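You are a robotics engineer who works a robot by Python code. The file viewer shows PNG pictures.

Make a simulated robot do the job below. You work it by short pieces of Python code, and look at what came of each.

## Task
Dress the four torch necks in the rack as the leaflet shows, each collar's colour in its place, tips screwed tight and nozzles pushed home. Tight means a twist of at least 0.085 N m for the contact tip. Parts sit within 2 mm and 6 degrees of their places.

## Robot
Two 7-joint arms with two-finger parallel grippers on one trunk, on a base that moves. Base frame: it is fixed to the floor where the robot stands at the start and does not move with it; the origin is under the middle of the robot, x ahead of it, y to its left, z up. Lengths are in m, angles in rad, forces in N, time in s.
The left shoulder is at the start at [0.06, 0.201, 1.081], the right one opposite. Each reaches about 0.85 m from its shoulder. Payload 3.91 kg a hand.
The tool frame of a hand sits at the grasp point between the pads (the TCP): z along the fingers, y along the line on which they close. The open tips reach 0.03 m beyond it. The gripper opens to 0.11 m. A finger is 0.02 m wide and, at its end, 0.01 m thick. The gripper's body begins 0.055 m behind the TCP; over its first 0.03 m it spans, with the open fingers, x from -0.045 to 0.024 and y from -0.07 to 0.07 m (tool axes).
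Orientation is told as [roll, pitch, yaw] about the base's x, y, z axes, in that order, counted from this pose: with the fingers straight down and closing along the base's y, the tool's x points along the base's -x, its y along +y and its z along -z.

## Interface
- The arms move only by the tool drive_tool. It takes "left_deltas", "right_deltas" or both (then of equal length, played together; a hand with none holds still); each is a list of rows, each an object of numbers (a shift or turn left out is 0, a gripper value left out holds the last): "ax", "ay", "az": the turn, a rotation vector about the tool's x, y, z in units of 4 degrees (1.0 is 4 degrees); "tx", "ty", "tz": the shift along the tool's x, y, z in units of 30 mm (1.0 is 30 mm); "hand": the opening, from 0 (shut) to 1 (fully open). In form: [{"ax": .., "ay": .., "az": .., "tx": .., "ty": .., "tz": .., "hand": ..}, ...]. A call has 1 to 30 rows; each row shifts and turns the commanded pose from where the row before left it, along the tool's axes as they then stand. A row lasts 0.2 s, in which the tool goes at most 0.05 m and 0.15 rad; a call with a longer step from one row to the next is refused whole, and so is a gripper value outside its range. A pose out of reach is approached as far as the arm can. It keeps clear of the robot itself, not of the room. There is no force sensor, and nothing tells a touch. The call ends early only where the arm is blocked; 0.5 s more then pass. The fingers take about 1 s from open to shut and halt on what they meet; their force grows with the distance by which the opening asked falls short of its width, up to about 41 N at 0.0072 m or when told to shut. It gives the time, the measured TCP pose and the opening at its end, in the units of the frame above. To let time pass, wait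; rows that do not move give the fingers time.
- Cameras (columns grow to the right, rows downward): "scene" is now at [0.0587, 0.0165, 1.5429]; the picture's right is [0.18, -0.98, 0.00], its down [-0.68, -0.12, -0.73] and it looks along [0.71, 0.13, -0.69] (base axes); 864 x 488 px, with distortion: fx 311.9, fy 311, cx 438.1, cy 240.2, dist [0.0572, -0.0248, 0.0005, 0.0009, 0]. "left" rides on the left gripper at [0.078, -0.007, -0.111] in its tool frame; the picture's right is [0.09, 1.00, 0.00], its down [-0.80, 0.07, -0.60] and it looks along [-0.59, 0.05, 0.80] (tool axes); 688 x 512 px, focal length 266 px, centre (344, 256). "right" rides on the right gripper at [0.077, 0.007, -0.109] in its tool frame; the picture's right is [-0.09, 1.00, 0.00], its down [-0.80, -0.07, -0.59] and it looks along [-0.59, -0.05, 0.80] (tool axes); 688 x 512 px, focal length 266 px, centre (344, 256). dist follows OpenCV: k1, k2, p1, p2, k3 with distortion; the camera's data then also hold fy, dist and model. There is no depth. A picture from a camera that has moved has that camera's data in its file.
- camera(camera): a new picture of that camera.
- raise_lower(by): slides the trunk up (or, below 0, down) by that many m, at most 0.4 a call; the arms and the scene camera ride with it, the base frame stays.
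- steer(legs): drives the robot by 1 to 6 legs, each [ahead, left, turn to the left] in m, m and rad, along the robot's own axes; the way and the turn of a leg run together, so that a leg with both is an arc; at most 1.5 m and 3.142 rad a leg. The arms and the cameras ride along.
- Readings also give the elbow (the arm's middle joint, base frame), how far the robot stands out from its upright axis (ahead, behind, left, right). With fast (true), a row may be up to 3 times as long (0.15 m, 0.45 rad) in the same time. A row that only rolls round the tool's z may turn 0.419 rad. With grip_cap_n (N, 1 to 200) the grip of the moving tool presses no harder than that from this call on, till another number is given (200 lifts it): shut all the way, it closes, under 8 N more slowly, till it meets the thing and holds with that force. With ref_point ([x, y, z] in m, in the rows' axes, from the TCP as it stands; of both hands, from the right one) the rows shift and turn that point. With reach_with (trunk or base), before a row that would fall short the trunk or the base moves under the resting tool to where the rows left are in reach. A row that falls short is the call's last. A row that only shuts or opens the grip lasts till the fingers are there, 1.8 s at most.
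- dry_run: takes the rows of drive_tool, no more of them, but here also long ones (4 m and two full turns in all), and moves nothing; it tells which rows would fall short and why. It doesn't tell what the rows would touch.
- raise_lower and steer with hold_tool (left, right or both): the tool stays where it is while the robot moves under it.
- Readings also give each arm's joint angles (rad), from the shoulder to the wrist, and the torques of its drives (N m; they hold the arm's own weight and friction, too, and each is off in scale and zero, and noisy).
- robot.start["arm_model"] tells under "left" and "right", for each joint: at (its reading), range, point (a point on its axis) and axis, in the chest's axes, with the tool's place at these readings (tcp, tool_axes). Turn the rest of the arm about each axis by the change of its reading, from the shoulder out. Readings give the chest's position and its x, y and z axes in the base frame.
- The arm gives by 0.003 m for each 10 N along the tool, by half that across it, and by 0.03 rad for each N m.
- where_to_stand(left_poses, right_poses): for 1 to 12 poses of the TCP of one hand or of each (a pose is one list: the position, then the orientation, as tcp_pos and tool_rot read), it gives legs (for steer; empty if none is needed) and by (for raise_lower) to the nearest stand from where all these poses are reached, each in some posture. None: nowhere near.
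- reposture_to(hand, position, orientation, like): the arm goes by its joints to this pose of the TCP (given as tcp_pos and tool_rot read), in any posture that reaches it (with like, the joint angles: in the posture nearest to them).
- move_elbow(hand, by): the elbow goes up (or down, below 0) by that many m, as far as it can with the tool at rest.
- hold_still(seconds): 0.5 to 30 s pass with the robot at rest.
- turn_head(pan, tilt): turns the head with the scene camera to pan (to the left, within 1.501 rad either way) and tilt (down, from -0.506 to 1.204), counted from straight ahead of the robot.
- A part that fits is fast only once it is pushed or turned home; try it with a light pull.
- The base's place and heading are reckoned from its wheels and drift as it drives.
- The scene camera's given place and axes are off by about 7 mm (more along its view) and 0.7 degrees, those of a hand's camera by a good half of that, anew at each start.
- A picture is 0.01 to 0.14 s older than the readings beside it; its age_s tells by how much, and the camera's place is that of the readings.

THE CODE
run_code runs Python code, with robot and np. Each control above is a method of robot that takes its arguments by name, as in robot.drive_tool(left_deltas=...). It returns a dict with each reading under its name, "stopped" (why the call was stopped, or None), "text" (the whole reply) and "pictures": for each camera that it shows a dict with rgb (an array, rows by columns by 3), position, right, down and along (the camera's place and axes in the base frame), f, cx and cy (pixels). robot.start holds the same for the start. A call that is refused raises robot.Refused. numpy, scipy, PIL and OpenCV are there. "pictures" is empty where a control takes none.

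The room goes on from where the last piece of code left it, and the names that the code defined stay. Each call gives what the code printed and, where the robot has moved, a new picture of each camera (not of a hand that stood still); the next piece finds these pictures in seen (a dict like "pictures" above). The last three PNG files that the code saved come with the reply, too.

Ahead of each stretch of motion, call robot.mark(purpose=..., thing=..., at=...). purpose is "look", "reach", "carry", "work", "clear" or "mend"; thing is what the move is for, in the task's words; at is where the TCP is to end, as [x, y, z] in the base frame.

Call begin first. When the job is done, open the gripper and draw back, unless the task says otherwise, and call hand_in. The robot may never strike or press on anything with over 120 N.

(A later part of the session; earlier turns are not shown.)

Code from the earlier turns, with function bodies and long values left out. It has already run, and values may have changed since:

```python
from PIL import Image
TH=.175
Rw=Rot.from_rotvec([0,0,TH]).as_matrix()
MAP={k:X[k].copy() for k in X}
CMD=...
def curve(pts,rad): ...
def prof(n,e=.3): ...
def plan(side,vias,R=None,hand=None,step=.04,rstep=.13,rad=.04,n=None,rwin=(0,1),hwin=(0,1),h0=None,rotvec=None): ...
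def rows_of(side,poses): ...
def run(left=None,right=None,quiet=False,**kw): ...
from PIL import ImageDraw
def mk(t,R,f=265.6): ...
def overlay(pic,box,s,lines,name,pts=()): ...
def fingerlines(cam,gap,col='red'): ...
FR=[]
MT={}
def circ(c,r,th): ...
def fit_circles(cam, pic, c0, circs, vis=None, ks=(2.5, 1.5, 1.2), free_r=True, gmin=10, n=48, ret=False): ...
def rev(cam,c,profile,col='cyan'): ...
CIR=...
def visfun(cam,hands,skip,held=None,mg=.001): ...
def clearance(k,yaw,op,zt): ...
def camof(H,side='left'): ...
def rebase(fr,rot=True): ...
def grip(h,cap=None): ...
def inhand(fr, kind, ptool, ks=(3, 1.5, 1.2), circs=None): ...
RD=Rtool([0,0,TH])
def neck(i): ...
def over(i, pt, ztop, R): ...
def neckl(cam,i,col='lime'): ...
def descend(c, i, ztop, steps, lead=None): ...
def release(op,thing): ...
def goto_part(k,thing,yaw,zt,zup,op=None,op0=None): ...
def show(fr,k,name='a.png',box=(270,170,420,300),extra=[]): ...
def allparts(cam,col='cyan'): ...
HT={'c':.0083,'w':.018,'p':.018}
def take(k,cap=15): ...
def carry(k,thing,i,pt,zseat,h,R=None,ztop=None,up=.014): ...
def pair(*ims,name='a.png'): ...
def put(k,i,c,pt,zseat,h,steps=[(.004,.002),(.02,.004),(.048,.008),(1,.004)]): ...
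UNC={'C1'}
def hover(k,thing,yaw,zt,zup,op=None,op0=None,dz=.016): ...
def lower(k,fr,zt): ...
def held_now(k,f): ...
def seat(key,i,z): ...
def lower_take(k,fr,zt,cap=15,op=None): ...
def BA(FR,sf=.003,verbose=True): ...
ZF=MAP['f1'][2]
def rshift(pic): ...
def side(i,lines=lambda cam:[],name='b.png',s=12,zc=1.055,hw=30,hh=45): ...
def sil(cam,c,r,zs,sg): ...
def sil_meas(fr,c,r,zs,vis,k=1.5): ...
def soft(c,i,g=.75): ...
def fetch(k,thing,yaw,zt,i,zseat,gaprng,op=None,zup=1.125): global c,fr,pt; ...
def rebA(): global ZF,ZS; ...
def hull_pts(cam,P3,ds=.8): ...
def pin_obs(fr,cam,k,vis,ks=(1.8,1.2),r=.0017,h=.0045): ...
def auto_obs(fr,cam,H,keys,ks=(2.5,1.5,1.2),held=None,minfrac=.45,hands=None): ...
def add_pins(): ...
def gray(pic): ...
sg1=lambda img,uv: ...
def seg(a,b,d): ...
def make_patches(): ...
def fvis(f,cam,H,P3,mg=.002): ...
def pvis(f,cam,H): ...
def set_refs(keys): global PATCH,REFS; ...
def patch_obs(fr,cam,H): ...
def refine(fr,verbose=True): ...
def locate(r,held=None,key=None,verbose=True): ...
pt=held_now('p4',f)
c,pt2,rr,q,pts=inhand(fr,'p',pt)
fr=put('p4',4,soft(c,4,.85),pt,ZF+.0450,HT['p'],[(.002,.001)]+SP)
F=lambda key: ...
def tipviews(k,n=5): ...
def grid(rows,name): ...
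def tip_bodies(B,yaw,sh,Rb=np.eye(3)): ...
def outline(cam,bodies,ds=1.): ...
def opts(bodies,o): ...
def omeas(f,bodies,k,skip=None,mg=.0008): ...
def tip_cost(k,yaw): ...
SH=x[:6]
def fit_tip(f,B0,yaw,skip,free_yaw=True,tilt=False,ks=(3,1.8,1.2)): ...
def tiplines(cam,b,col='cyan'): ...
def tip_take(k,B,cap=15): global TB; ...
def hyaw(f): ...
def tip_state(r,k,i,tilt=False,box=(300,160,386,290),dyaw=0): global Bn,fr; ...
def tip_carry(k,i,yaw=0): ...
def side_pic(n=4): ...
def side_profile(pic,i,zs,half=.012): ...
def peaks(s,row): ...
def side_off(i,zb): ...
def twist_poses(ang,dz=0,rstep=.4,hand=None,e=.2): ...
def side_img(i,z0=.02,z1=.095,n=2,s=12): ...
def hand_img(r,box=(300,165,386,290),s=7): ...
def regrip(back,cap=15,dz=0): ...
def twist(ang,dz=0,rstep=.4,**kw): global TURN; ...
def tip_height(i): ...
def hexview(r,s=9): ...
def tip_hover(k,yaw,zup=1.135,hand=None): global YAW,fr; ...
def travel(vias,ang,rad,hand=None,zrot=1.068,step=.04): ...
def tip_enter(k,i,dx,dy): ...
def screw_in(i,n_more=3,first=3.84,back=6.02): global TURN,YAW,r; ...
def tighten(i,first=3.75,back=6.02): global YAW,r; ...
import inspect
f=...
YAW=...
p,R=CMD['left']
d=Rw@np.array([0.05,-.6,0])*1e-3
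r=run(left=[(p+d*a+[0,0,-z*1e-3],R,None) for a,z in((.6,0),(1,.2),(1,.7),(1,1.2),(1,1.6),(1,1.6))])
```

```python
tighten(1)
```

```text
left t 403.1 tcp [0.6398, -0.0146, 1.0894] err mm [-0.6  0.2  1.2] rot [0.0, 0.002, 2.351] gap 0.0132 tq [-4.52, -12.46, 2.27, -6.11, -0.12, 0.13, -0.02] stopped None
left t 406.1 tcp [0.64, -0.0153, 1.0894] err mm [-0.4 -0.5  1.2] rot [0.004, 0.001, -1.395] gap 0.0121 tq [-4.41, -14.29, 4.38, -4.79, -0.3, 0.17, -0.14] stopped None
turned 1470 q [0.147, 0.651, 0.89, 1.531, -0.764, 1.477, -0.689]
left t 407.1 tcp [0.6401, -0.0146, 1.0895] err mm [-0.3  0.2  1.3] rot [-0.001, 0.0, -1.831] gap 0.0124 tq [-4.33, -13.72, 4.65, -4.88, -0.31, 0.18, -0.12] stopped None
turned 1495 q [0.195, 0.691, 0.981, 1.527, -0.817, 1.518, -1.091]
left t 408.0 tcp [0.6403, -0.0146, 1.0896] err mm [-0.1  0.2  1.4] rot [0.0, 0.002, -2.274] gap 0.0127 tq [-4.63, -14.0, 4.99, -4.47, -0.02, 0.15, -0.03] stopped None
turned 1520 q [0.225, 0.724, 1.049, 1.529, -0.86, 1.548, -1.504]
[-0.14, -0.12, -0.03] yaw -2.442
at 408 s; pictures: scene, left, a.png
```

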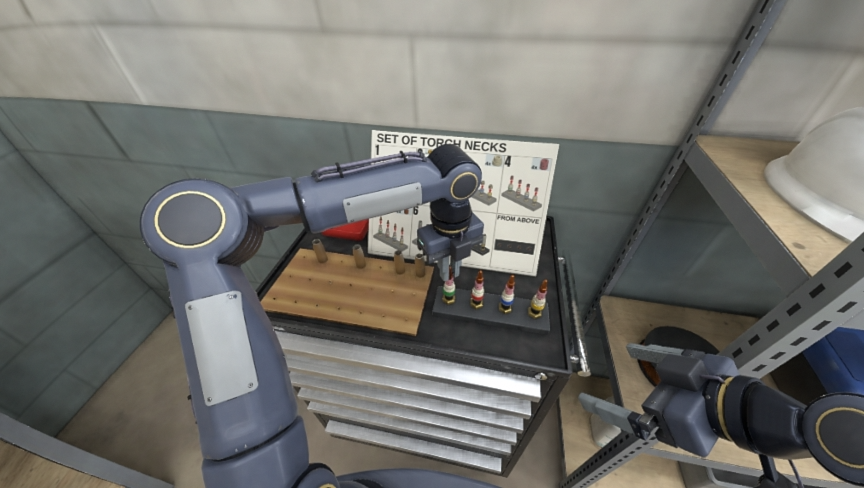

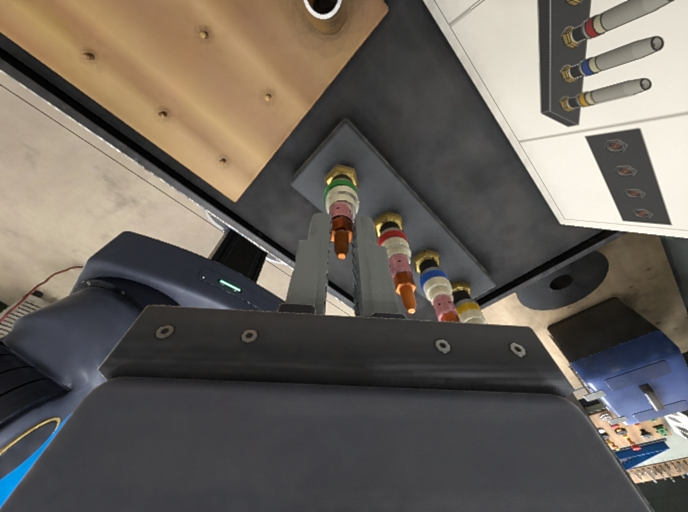

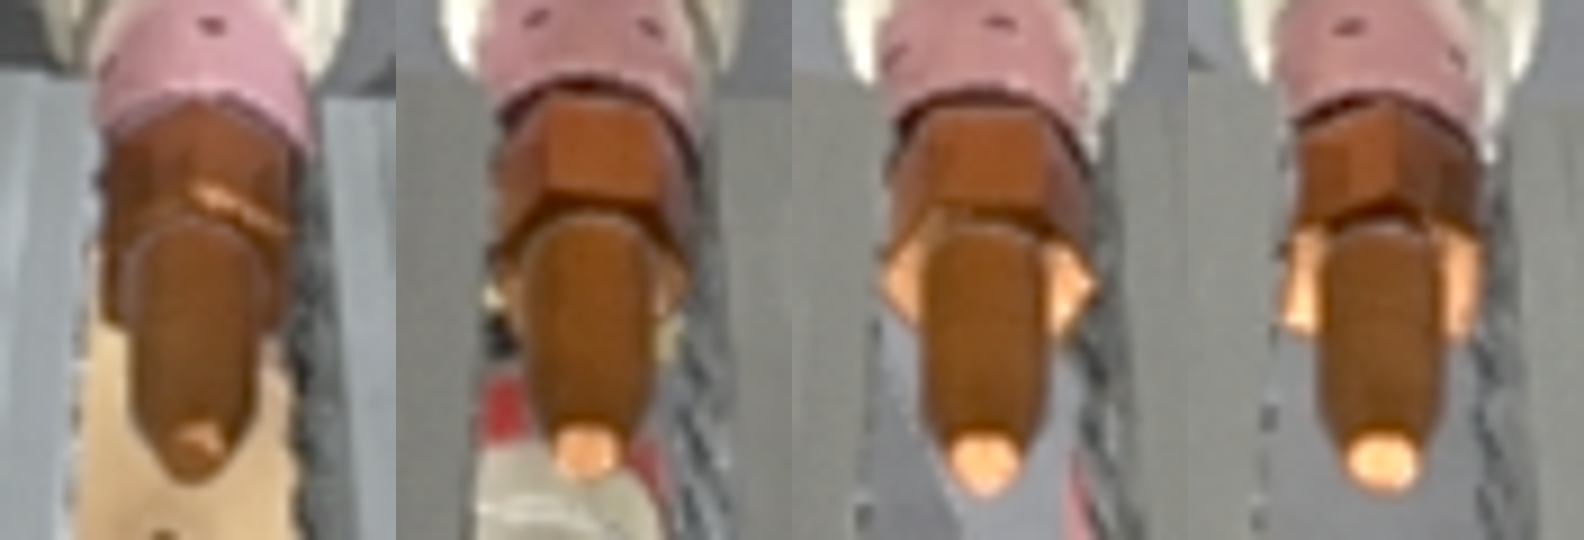

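```python
for k in ('n1','n2','n3','n4'): print(k,(MAP[k]@Rw).round(4),clearance(k,TH,.033,MAP[k][2]-.042))
HT['n']=.062
def noz_hover(k,zup=1.135,op=.3):
    global fr,YAW
    g=MAP[k]; p=CMD['left'][0]; robot.mark(purpose='reach',thing='nozzle',at=[float(g[0]),float(g[1]),float(g[2]-.012)])
    ps=travel([[p[0],p[1],zup],[g[0],g[1],zup-.005],[g[0],g[1],g[2]+.036]],YAW,[.012,.04],op,zrot=1.085)
    t=robot.dry_run(left_deltas=rows_of('left',ps))['text']
    if 'every row' not in t: print(t); return
    r=run(left=ps); YAW=0
    fr=locate(r); FR.append(fr); noz_see(k)
def noz_see(k):
    global NC
    vis=visfun(fr['C'],[(fr['H'],fr['S']['left_finger_gap'])],None,mg=.0006)
    NC,rr,q,pts=fit_circles(fr['C'],fr['pic'],MAP[k],CIR['n'],vis,ret=True)
    print('nozzle off map',((NC-MAP[k])@Rw*1e3).round(2),rr,q,'in tool',(NC-fr['H'][0])@fr['H'][1])
    overlay(fr['pic'],(285,130,405,260),7,fingerlines(mk(*MT['left']),fr['S']['left_finger_gap'])+rev(fr['C'],NC,CIR['n']+[(.0115,-.062)]),'a.png',[(pts,'yellow')])
release(.19,'contact tip'); seat('T1',1,ZF+.045+SH[5]); UNC.discard('T1')
noz_hover('n4')
print([tip_height(i) for i in (1,2,3,4)])
```

```text
n1 [0.6962 0.2049 1.0296] (np.float64(55.9), 'n2')
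n2 [0.6967 0.105  1.0296] (np.float64(55.9), 'n1')
n3 [0.6975 0.0049 1.0296] (np.float64(6.0), 'n4')
n4 [ 0.6976 -0.0451  1.0296] (np.float64(6.0), 'n3')
left t 413.7 tcp [0.6942, 0.0776, 1.0671] err mm [-0.6  0.6  1.5] rot [0.002, 0.001, 0.172] gap 0.0326 tq [-5.38, -15.71, 3.76, -4.97, 0.03, 0.07, -0.03] stopped None
l414 n 3 16 chi 0.48 sd [0.12 0.13 0.2 ] hand-cmd mm(W) [-0.21  0.94  1.36] mrad [ 2.6  2.  -4.6] out {}
nozzle off map [0.05 0.02 0.  ] [0.0091 0.0074] (0.8541666666666666, 0.08079559415021727) in tool [-0.0003 -0.001   0.0374]
noise 5.4
noise 1.6
noise 3.3
noise 2.9
[70.4, 76.7, 76.8, 77.0]
at 414 s; pictures: scene, left, a.png
```

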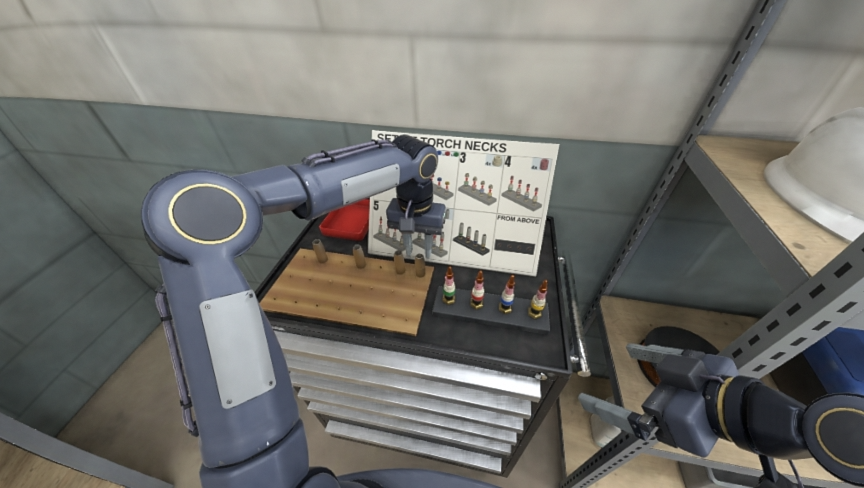

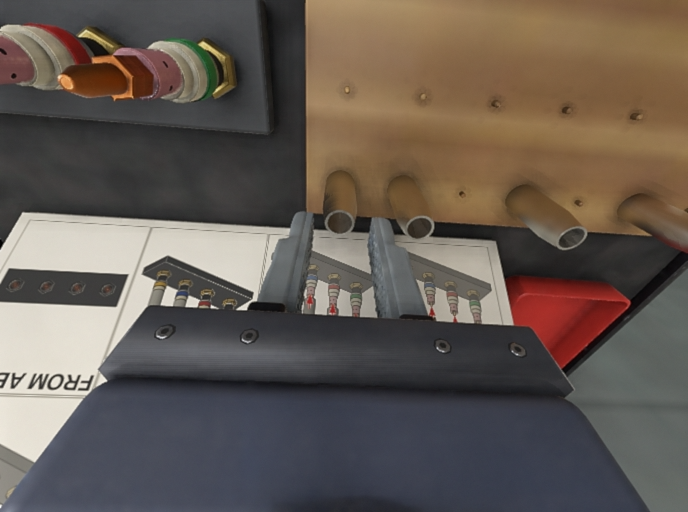

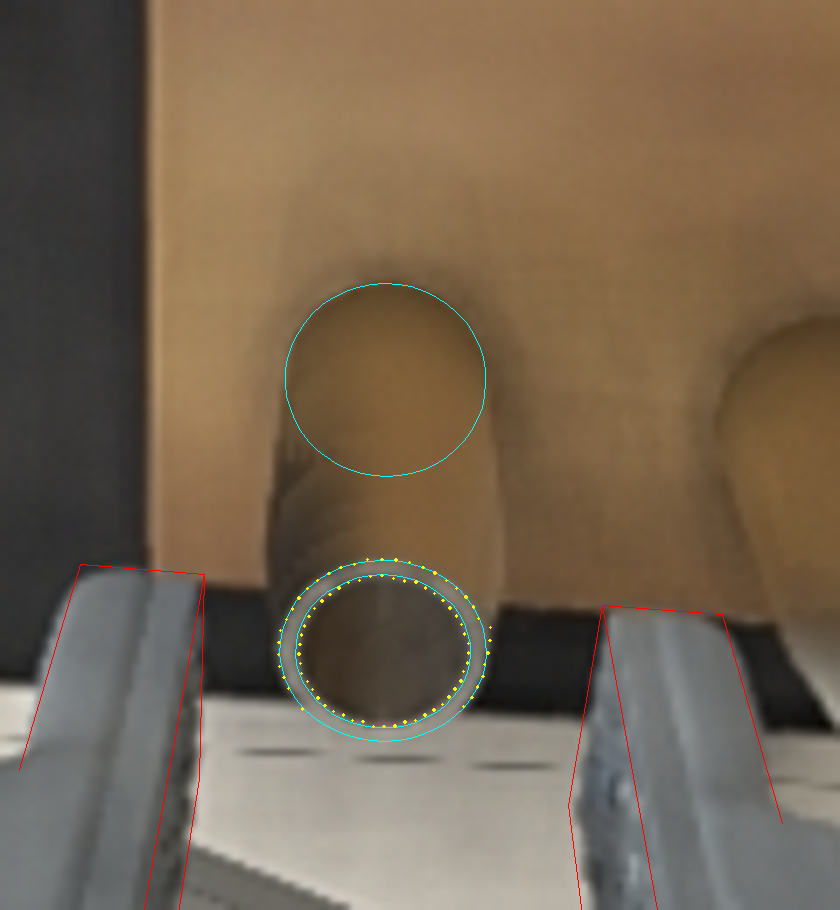

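```python
def noz_take(k,cap=40):
    global pt,f
    MAP[k]=NC.copy(); f=lower_take(k,fr,MAP[k][2]-.012,cap)
    c,pt,rr,q,pts=inhand(f,'n',(MAP[k]-f['H'][0])@f['H'][1]); print('in hand',pt,'moved',((c-MAP[k])@Rw*1e3).round(2),rr,q)
    global NAX; NAX=np.array([0,0,-1.])@f['H'][1]; print('axis in tool',NAX)
    return overlay(f['pic'],(285,170,405,305),7,fingerlines(mk(*MT['left']),f['S']['left_finger_gap'])+rev(f['C'],c,CIR['n']+[(.0115,-.062)]),None,[(pts,'yellow')])
im=noz_take('n4'); pair(im,side_img(1,n=2,s=12))
```

```text
left t 416.4 tcp [0.6964, 0.0759, 1.018] err mm [ 1.2 -0.2  1.8] rot [0.002, 0.001, 0.172] gap 0.0225 tq [-5.62, -15.62, 3.99, -4.7, -0.01, -0.02, -0.02] stopped None
l416 n 2 9 chi 0.49 sd [0.1  0.12 0.18] hand-cmd mm(W) [0.4  0.29 1.36] mrad [ 3.4  1.9 -3.9] out {}
in hand [ 0.0007  0.0002 -0.012 ] moved [-0.08 -0.53  0.  ] [0.009  0.0075] (0.8125, 0.06560259508906137)
axis in tool [-0.0019 -0.0034  1.    ]
noise 2.4
at 416 s; pictures: scene, left, a.png
```

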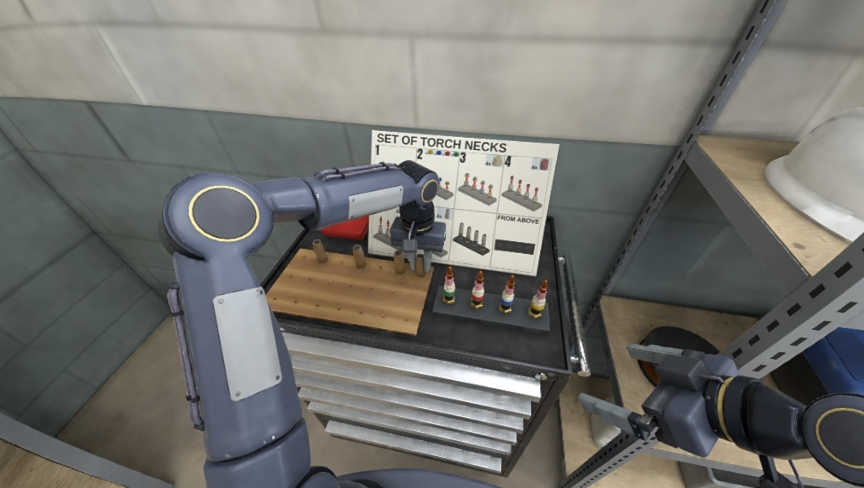

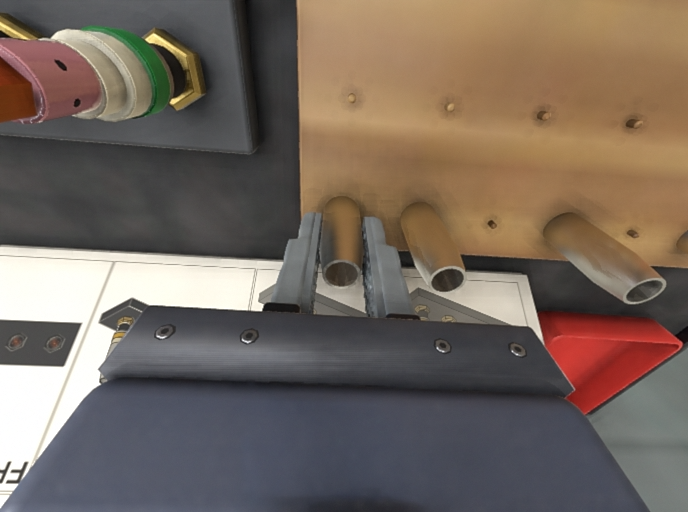

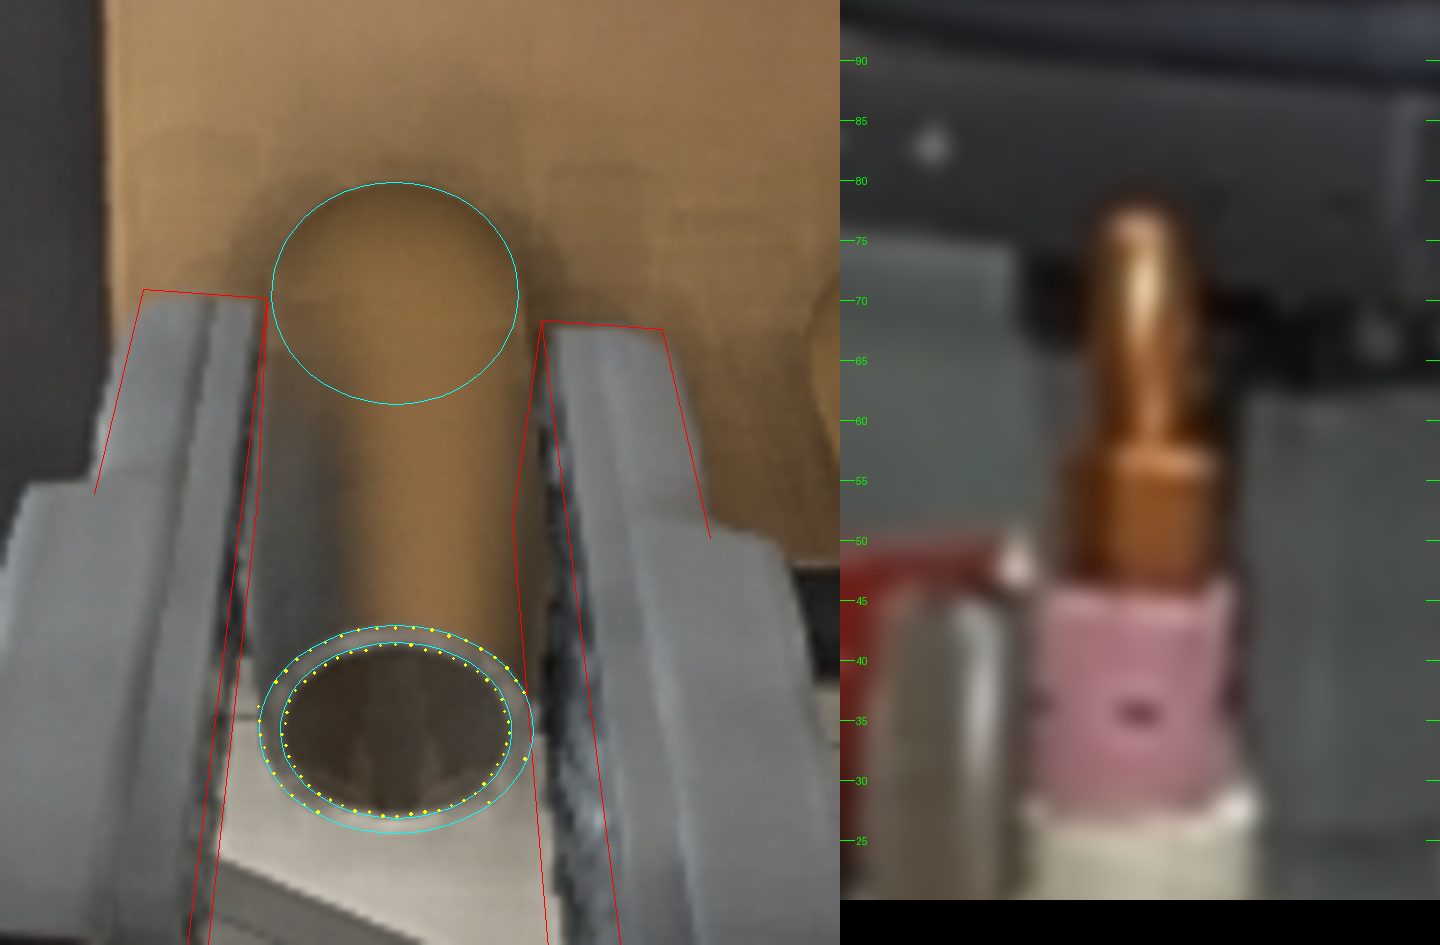

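```python
ZN=ZF+.018
def noz_state(r,k,i,name='a.png',z0=.01,z1=.085):
    global fr,c,cb
    fr=locate(r,held=(k,pt)); FR.append(fr)
    c,pt2,rr,q,pts=inhand(fr,'n',pt); cb=c+fr['H'][1]@NAX*.062
    print('top off axis',((c-neck(i))@Rw*1e3)[:2].round(2),'bottom off',((cb-neck(i))@Rw*1e3)[:2].round(2),'bottom above flange',round((cb[2]-ZF)*1e3,2),'slip',((pt2-pt)*1e3).round(2),rr,q)
    ax_=np.r_[neck(i)[:2],ZF]
    a=overlay(fr['pic'],(295,140,395,300),5.6,rev(fr['C'],c,CIR['n'])+rev(fr['C'],cb,[(.0115,0)])+rev(fr['C'],ax_,[(.008,.045),(.0093,.027),(.011,.018)],'lime'),None,[(pts,'yellow')])
    b=side_img(i,z0,z1,n=3); d=ImageDraw.Draw(b)
    for s in(-11.5,0,11.5): d.line([300+12*s,0,300+12*s,b.height],fill='cyan')
    pair(a,b,name=name)
def noz_carry(k,i,zb=.061):
    tg=over(i,pt,ZF+zb+.062,RD); p=CMD['left'][0]; zu=tg[2]+(.081-zb)+.018
    robot.mark(purpose='carry',thing='nozzle',at=[float(v) for v in over(i,pt,ZN+.062,RD)])
    ps=plan('left',[[p[0],p[1],zu],[tg[0],tg[1],zu],tg],R=RD,rad=[.05,.016],step=.035)
    t=robot.dry_run(left_deltas=rows_of('left',ps))['text']
    if 'every row' not in t: print(t); return
    r=run(left=ps); noz_state(r,k,i)
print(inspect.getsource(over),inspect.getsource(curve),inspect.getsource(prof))
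noz_carry('n4',4)
```

```text
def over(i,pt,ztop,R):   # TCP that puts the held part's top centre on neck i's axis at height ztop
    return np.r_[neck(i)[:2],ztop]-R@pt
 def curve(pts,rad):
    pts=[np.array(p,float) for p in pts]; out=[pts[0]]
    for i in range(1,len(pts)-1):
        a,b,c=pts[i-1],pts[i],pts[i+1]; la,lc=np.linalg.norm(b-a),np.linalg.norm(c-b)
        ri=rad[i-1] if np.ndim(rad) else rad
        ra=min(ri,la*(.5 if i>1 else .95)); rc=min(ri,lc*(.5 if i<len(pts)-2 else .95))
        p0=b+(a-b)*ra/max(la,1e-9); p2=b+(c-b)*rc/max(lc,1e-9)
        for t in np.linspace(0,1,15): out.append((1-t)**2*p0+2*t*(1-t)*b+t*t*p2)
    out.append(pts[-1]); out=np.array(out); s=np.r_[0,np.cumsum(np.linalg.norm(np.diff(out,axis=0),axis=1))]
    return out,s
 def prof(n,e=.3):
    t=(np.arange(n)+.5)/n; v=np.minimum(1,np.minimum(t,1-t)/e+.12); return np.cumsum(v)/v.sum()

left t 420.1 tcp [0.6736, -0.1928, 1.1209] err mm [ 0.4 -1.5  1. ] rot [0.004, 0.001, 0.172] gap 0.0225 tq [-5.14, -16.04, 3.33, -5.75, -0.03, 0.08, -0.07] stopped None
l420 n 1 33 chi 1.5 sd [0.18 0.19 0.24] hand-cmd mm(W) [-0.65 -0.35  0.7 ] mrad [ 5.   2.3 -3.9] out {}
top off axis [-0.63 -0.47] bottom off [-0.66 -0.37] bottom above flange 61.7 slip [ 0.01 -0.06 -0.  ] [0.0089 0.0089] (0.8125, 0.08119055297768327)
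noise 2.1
at 420 s; pictures: scene, left, a.png
```

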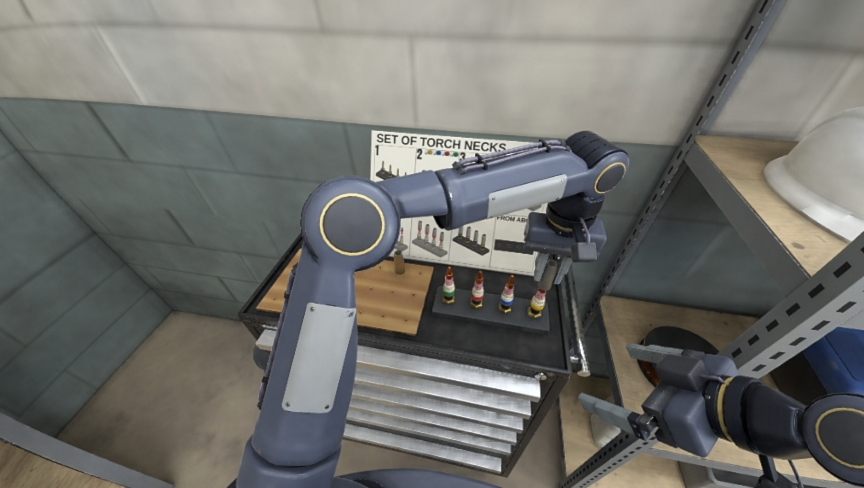

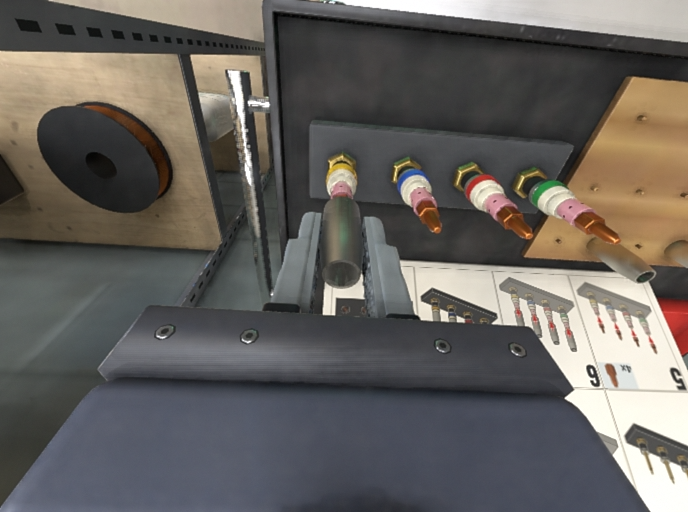

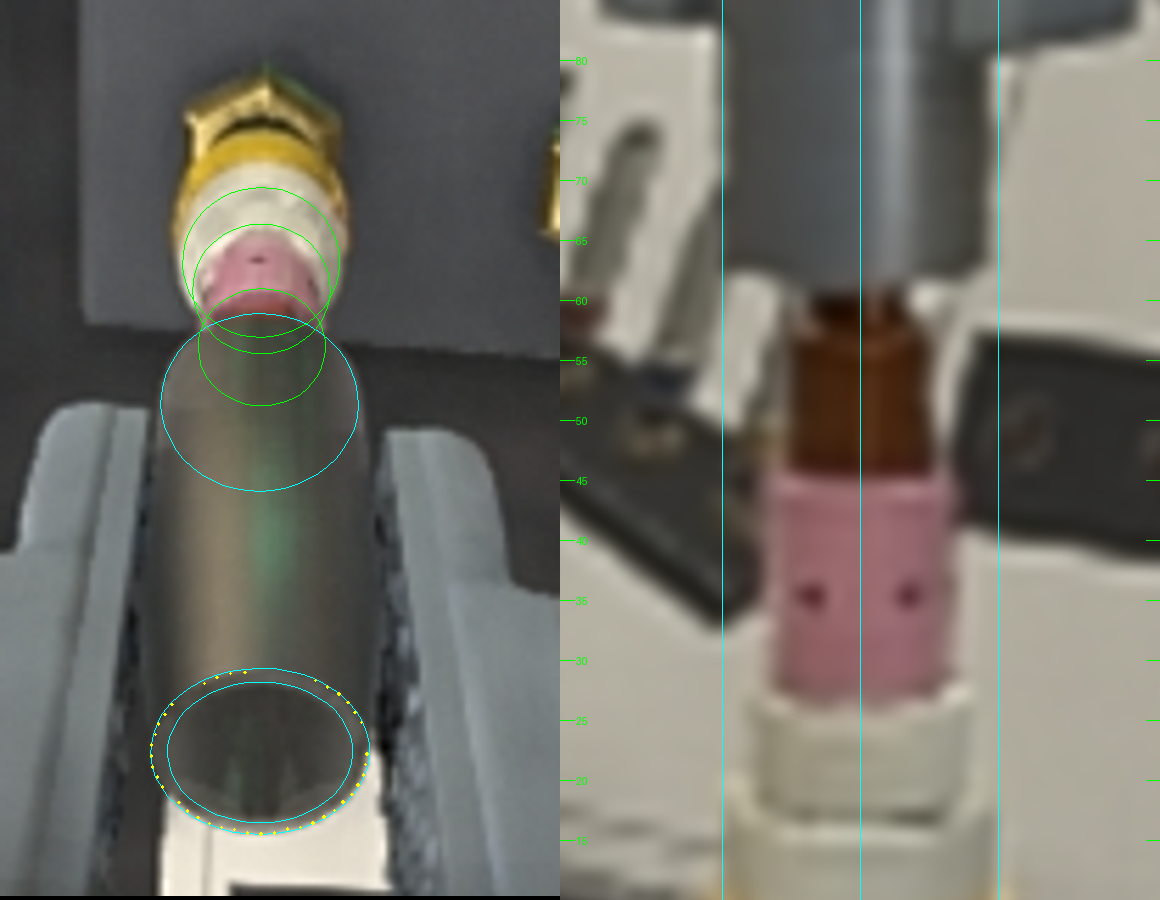

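```python
def noz_side(i,zb,ref=(.032,.040)):
    pic=side_pic(3)
    for nm,a,b in(('ref',)+ref,('white',.020,.025),('noz',zb+.002,zb+.006),('noz2',zb+.008,zb+.016)):
        s,o,n_=side_profile(pic,i,ZF+np.linspace(a,b,12),.014); print(nm,[p for p in peaks(s,o.mean(0)) if abs(p[0])>7])
    print('hand camera says',round(((cb-neck(i))@Rw*1e3)@n_,2),n_)
noz_side(4,cb[2]-ZF)
```

```text
noise 3.7
ref [(-10.1, 13), (-8.2, 64), (8.3, 46), (13.4, 18)]
white [(-9.1, 27), (9.0, 32)]
noz [(-10.7, 97), (-8.3, 11), (11.7, 30), (13.6, 34)]
noz2 [(-13.5, 14), (-10.9, 97), (-8.3, 10), (11.6, 90)]
hand camera says 0.09 [-0.5946  0.804   0.    ]
at 420 s; pictures: none, as the robot has not moved
```

```python
def noz_down(k,i,dx,dy,zb=.0295):
    p,R=CMD['left']; d=Rw@np.array([dx,dy,0])*1e-3; h=cb[2]-ZF-zb
    f=prof(8,.3); ps=[(p+d*min(1,(j+1)/2)+[0,0,-h*a],R,None) for j,a in enumerate(f)]+[(p+d+[0,0,-h],R,None)]
    r=run(left=ps); noz_state(r,k,i,z0=-.005,z1=.07); noz_side(i,cb[2]-ZF,ref=(.011,.016))
noz_down('n4',4,.8,.2)
```

```text
left t 422.0 tcp [0.6741, -0.1908, 1.0907] err mm [0.2 0.2 3. ] rot [0.002, 0.0, 0.174] gap 0.0225 tq [-4.72, -13.38, 2.32, -3.47, 0.1, -0.22, -0.01] stopped None
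l422 n 0 37 chi 1.48 sd [0.2  0.14 0.19] hand-cmd mm(W) [-0.18 -0.25  3.77] mrad [ 3.2  1.  -4. ] out {}
top off axis [ 0.62 -0.15] bottom off [ 0.67 -0.17] bottom above flange 32.57 slip [ 0.01 -0.07 -0.  ] [0.0089 0.0089] (0.8125, 0.09508141925164416)
noise 3.7
noise 1.4
ref [(-11.5, 23), (-9.1, 8), (9.1, 13), (10.9, 12), (13.0, 8)]
white [(-8.9, 32), (9.0, 38)]
noz [(-13.4, 20), (-11.6, 118), (-8.9, 8), (12.0, 20)]
noz2 [(-12.1, 18), (11.9, 32)]
hand camera says -0.53 [-0.5946  0.804   0.    ]
at 422 s; pictures: scene, left, a.png
```

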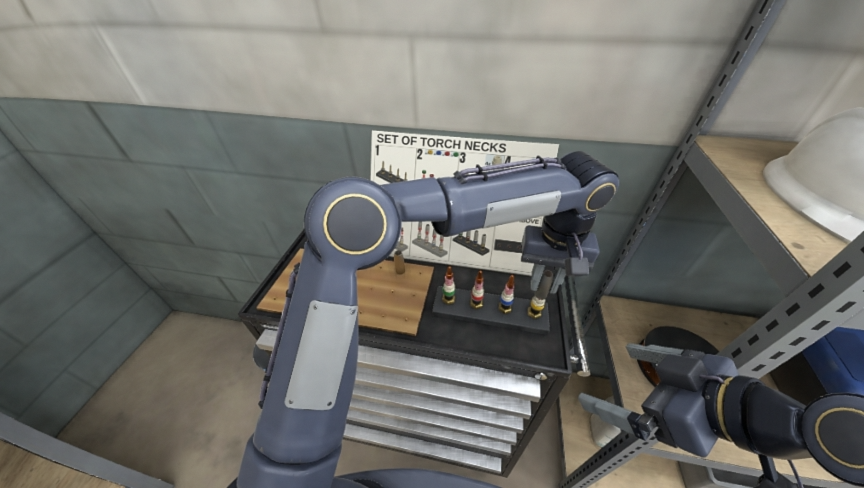

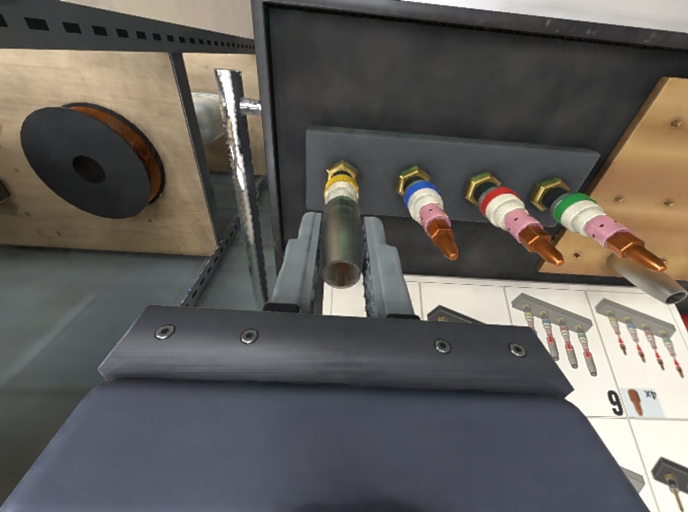

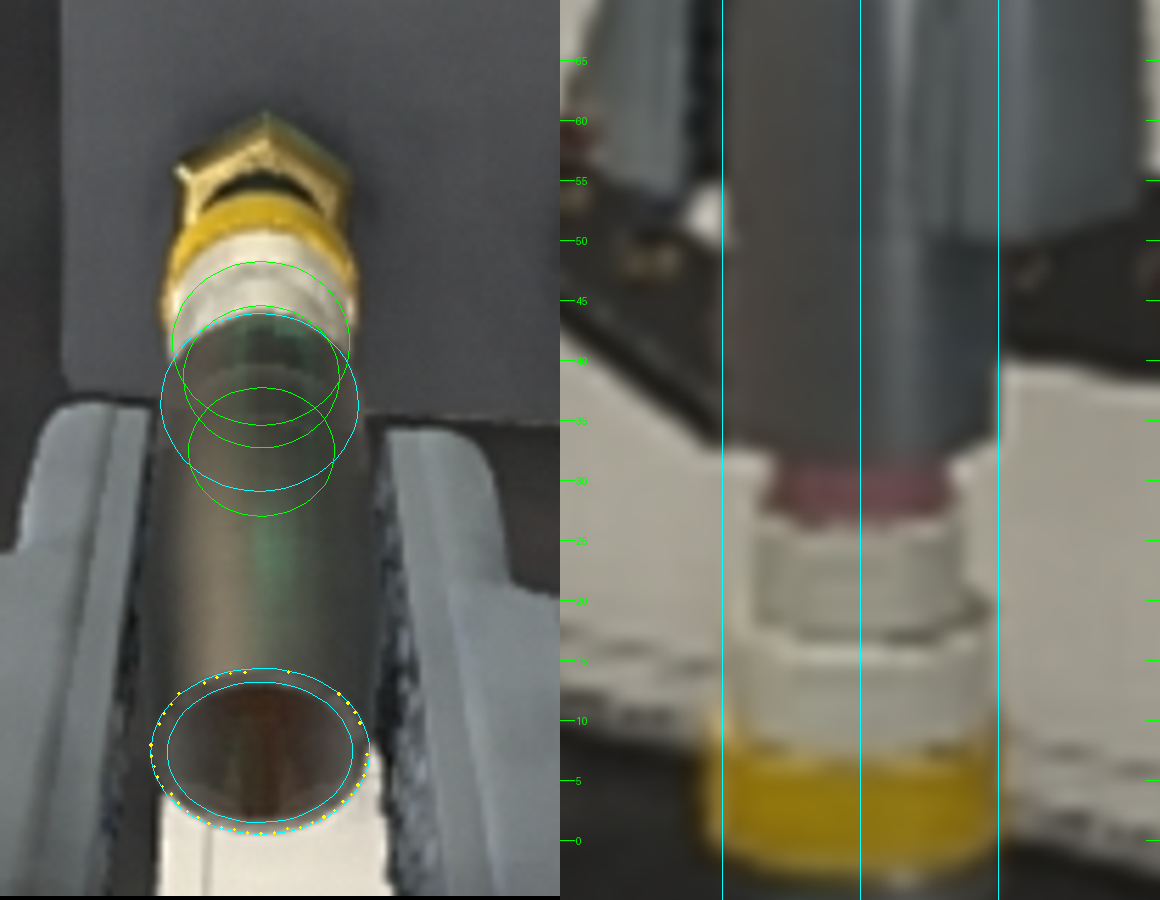

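```python
def noz_push(k,i,dz,dx=0,dy=0,step=.002):
    p,R=CMD['left']; d=Rw@np.array([dx,dy,0])*1e-3; n=int(np.ceil(abs(dz)/step))
    ps=[(p+d*min(1,(j+1)/2)+[0,0,-dz*(j+1)/n],R,None) for j in range(n)]; ps+=[ps[-1]]
    r=run(left=ps); noz_state(r,k,i,z0=-.005,z1=.07); return r
p=CMD['left'][0]; robot.mark(purpose='work',thing='nozzle',at=[float(v) for v in over(4,pt,ZN+.062,RD)])
r=noz_push('n4',4,.004,-.2,.1)
```

```text
left t 422.7 tcp [0.6729, -0.1923, 1.0901] err mm [-0.8 -1.4  6.4] rot [-0.003, -0.005, 0.174] gap 0.0225 tq [-3.11, -10.53, 1.54, -1.5, 0.07, 0.24, -0.01] stopped None
l423 n 0 36 chi 1.41 sd [0.16 0.15 0.22] hand-cmd mm(W) [-0.36 -0.23  6.13] mrad [-3.  -4.7 -3.3] out {}
top off axis [ 0.22 -0.02] bottom off [ 0.63 -0.42] bottom above flange 30.93 slip [-0.04 -0.13  0.  ] [0.0089 0.0089] (0.7916666666666666, 0.0773017999543246)
noise 2.4
at 423 s; pictures: scene, a.png
```

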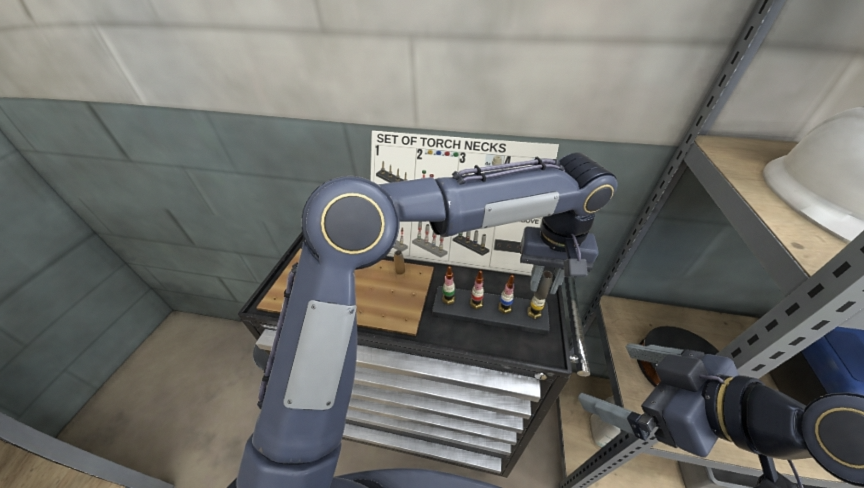

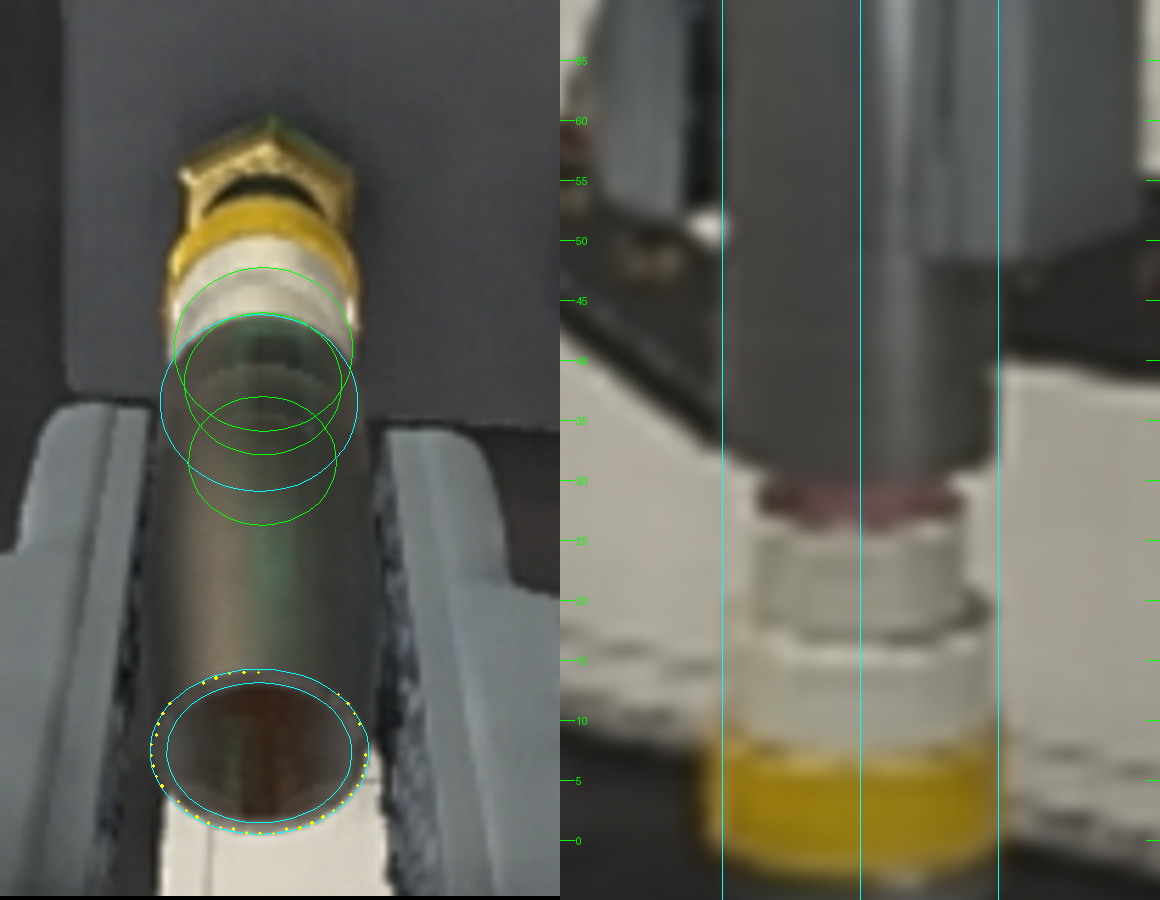

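```python
pic=side_pic(6); im=Image.fromarray(pic['rgb'].astype(np.uint8)).rotate(180); im.resize((1376,1024),Image.BICUBIC).save('a.png')
print([(j,f['key'],f['cam']) for j,f in enumerate(FR)])
```

```text
noise 1.3
[(0, 's0', 'scene'), (1, 'l0', 'left'), (2, 'r0', 'right'), (3, 'l1', 'left'), (4, 'r1', 'right'), (5, 's1', 'scene'), (6, 'l2', 'left'), (7, 'r2', 'right'), (8, 'l8', 'left'), (9, 'l9', 'left'), (10, 'l10', 'left'), (11, 'l13', 'left'), (12, 'l15', 'left'), (13, 'l20', 'left'), (14, 'l23', 'left'), (15, 'l25', 'left'), (16, 'l29', 'left'), (17, 'l32', 'left'), (18, 'l36', 'left'), (19, 'l39', 'left'), (20, 'l43', 'left'), (21, 'l45', 'left'), (22, 'l49', 'left'), (23, 'l52', 'left'), (24, 'l55', 'left'), (25, 'l58', 'left'), (26, 'l64', 'left'), (27, 'l67', 'left'), (28, 'l69', 'left'), (29, 'l72', 'left'), (30, 'l75', 'left'), (31, 'l78', 'left'), (32, 'l81', 'left'), (33, 'l84', 'left'), (34, 'l88', 'left'), (35, 'l91', 'left'), (36, 'l95', 'left'), (37, 'l98', 'left'), (38, 'l104', 'left'), (39, 'l106', 'left'), (40, 'l111', 'left'), (41, 'l114', 'left'), (42, 'l120', 'left'), (43, 'l123', 'left'), (44, 'l127', 'left'), (45, 'l129', 'left'), (46, 'l134', 'left'), (47, 'l136', 'left'), (48, 'l140', 'left'), (49, 'l142', 'left'), (50, 'l147', 'left'), (51, 'l149', 'left'), (52, 'l153', 'left'), (53, 'l155', 'left'), (54, 'l159', 'left'), (55, 'l162', 'left'), (56, 'l166', 'left'), (57, 'l168', 'left'), (58, 'l174', 'left'), (59, 'l176', 'left'), (60, 'l180', 'left'), (61, 'l181', 'left'), (62, 'l182', 'left'), (63, 'l182', 'left'), (64, 'l183', 'left'), (65, 'l243', 'left'), (66, 'l246', 'left'), (67, 'l248', 'left'), (68, 'l250', 'left'), (69, 'l298', 'left'), (70, 'l300', 'left'), (71, 'l304', 'left'), (72, 'l305', 'left'), (73, 'l355', 'left'), (74, 'l357',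 'left'), (75, 'l362', 'left'), (76, 'l363', 'left'), (77, 'l364', 'left'), (78, 'l414', 'left'), (79, 'l416', 'left'), (80, 'l420', 'left'), (81, 'l422', 'left'), (82, 'l423', 'left')]
at 423 s; pictures: a.png
```

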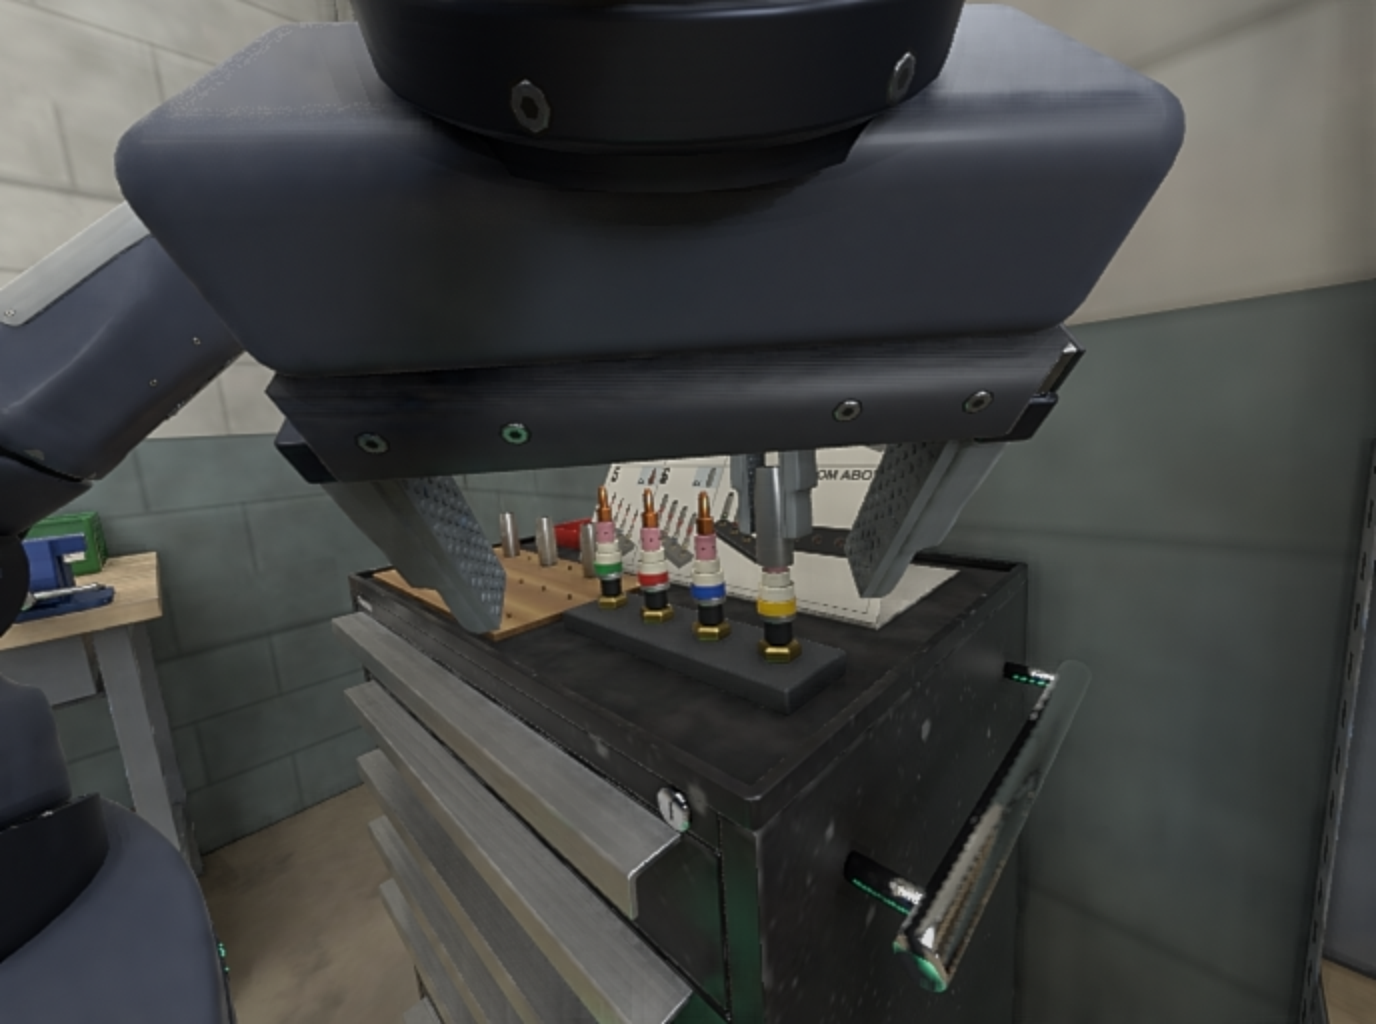

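```python
a=overlay(FR[78]['pic'],(130,245,270,320),7,[],None).rotate(180)
b=overlay(FR[5]['pic'],(440,205,510,270),10,[],None)
pair(a,b)
ims=[Image.fromarray(np.asarray(FR[j]['pic']['rgb']).astype(np.uint8)).rotate(180) for j in (3,4,6,8)]
im=Image.new('RGB',(1376,1024))
for j,i_ in enumerate(ims): im.paste(i_,(688*(j%2),512*(j//2)))
im.save('b.png')
```

```text
at 423 s; pictures: a.png, b.png
```

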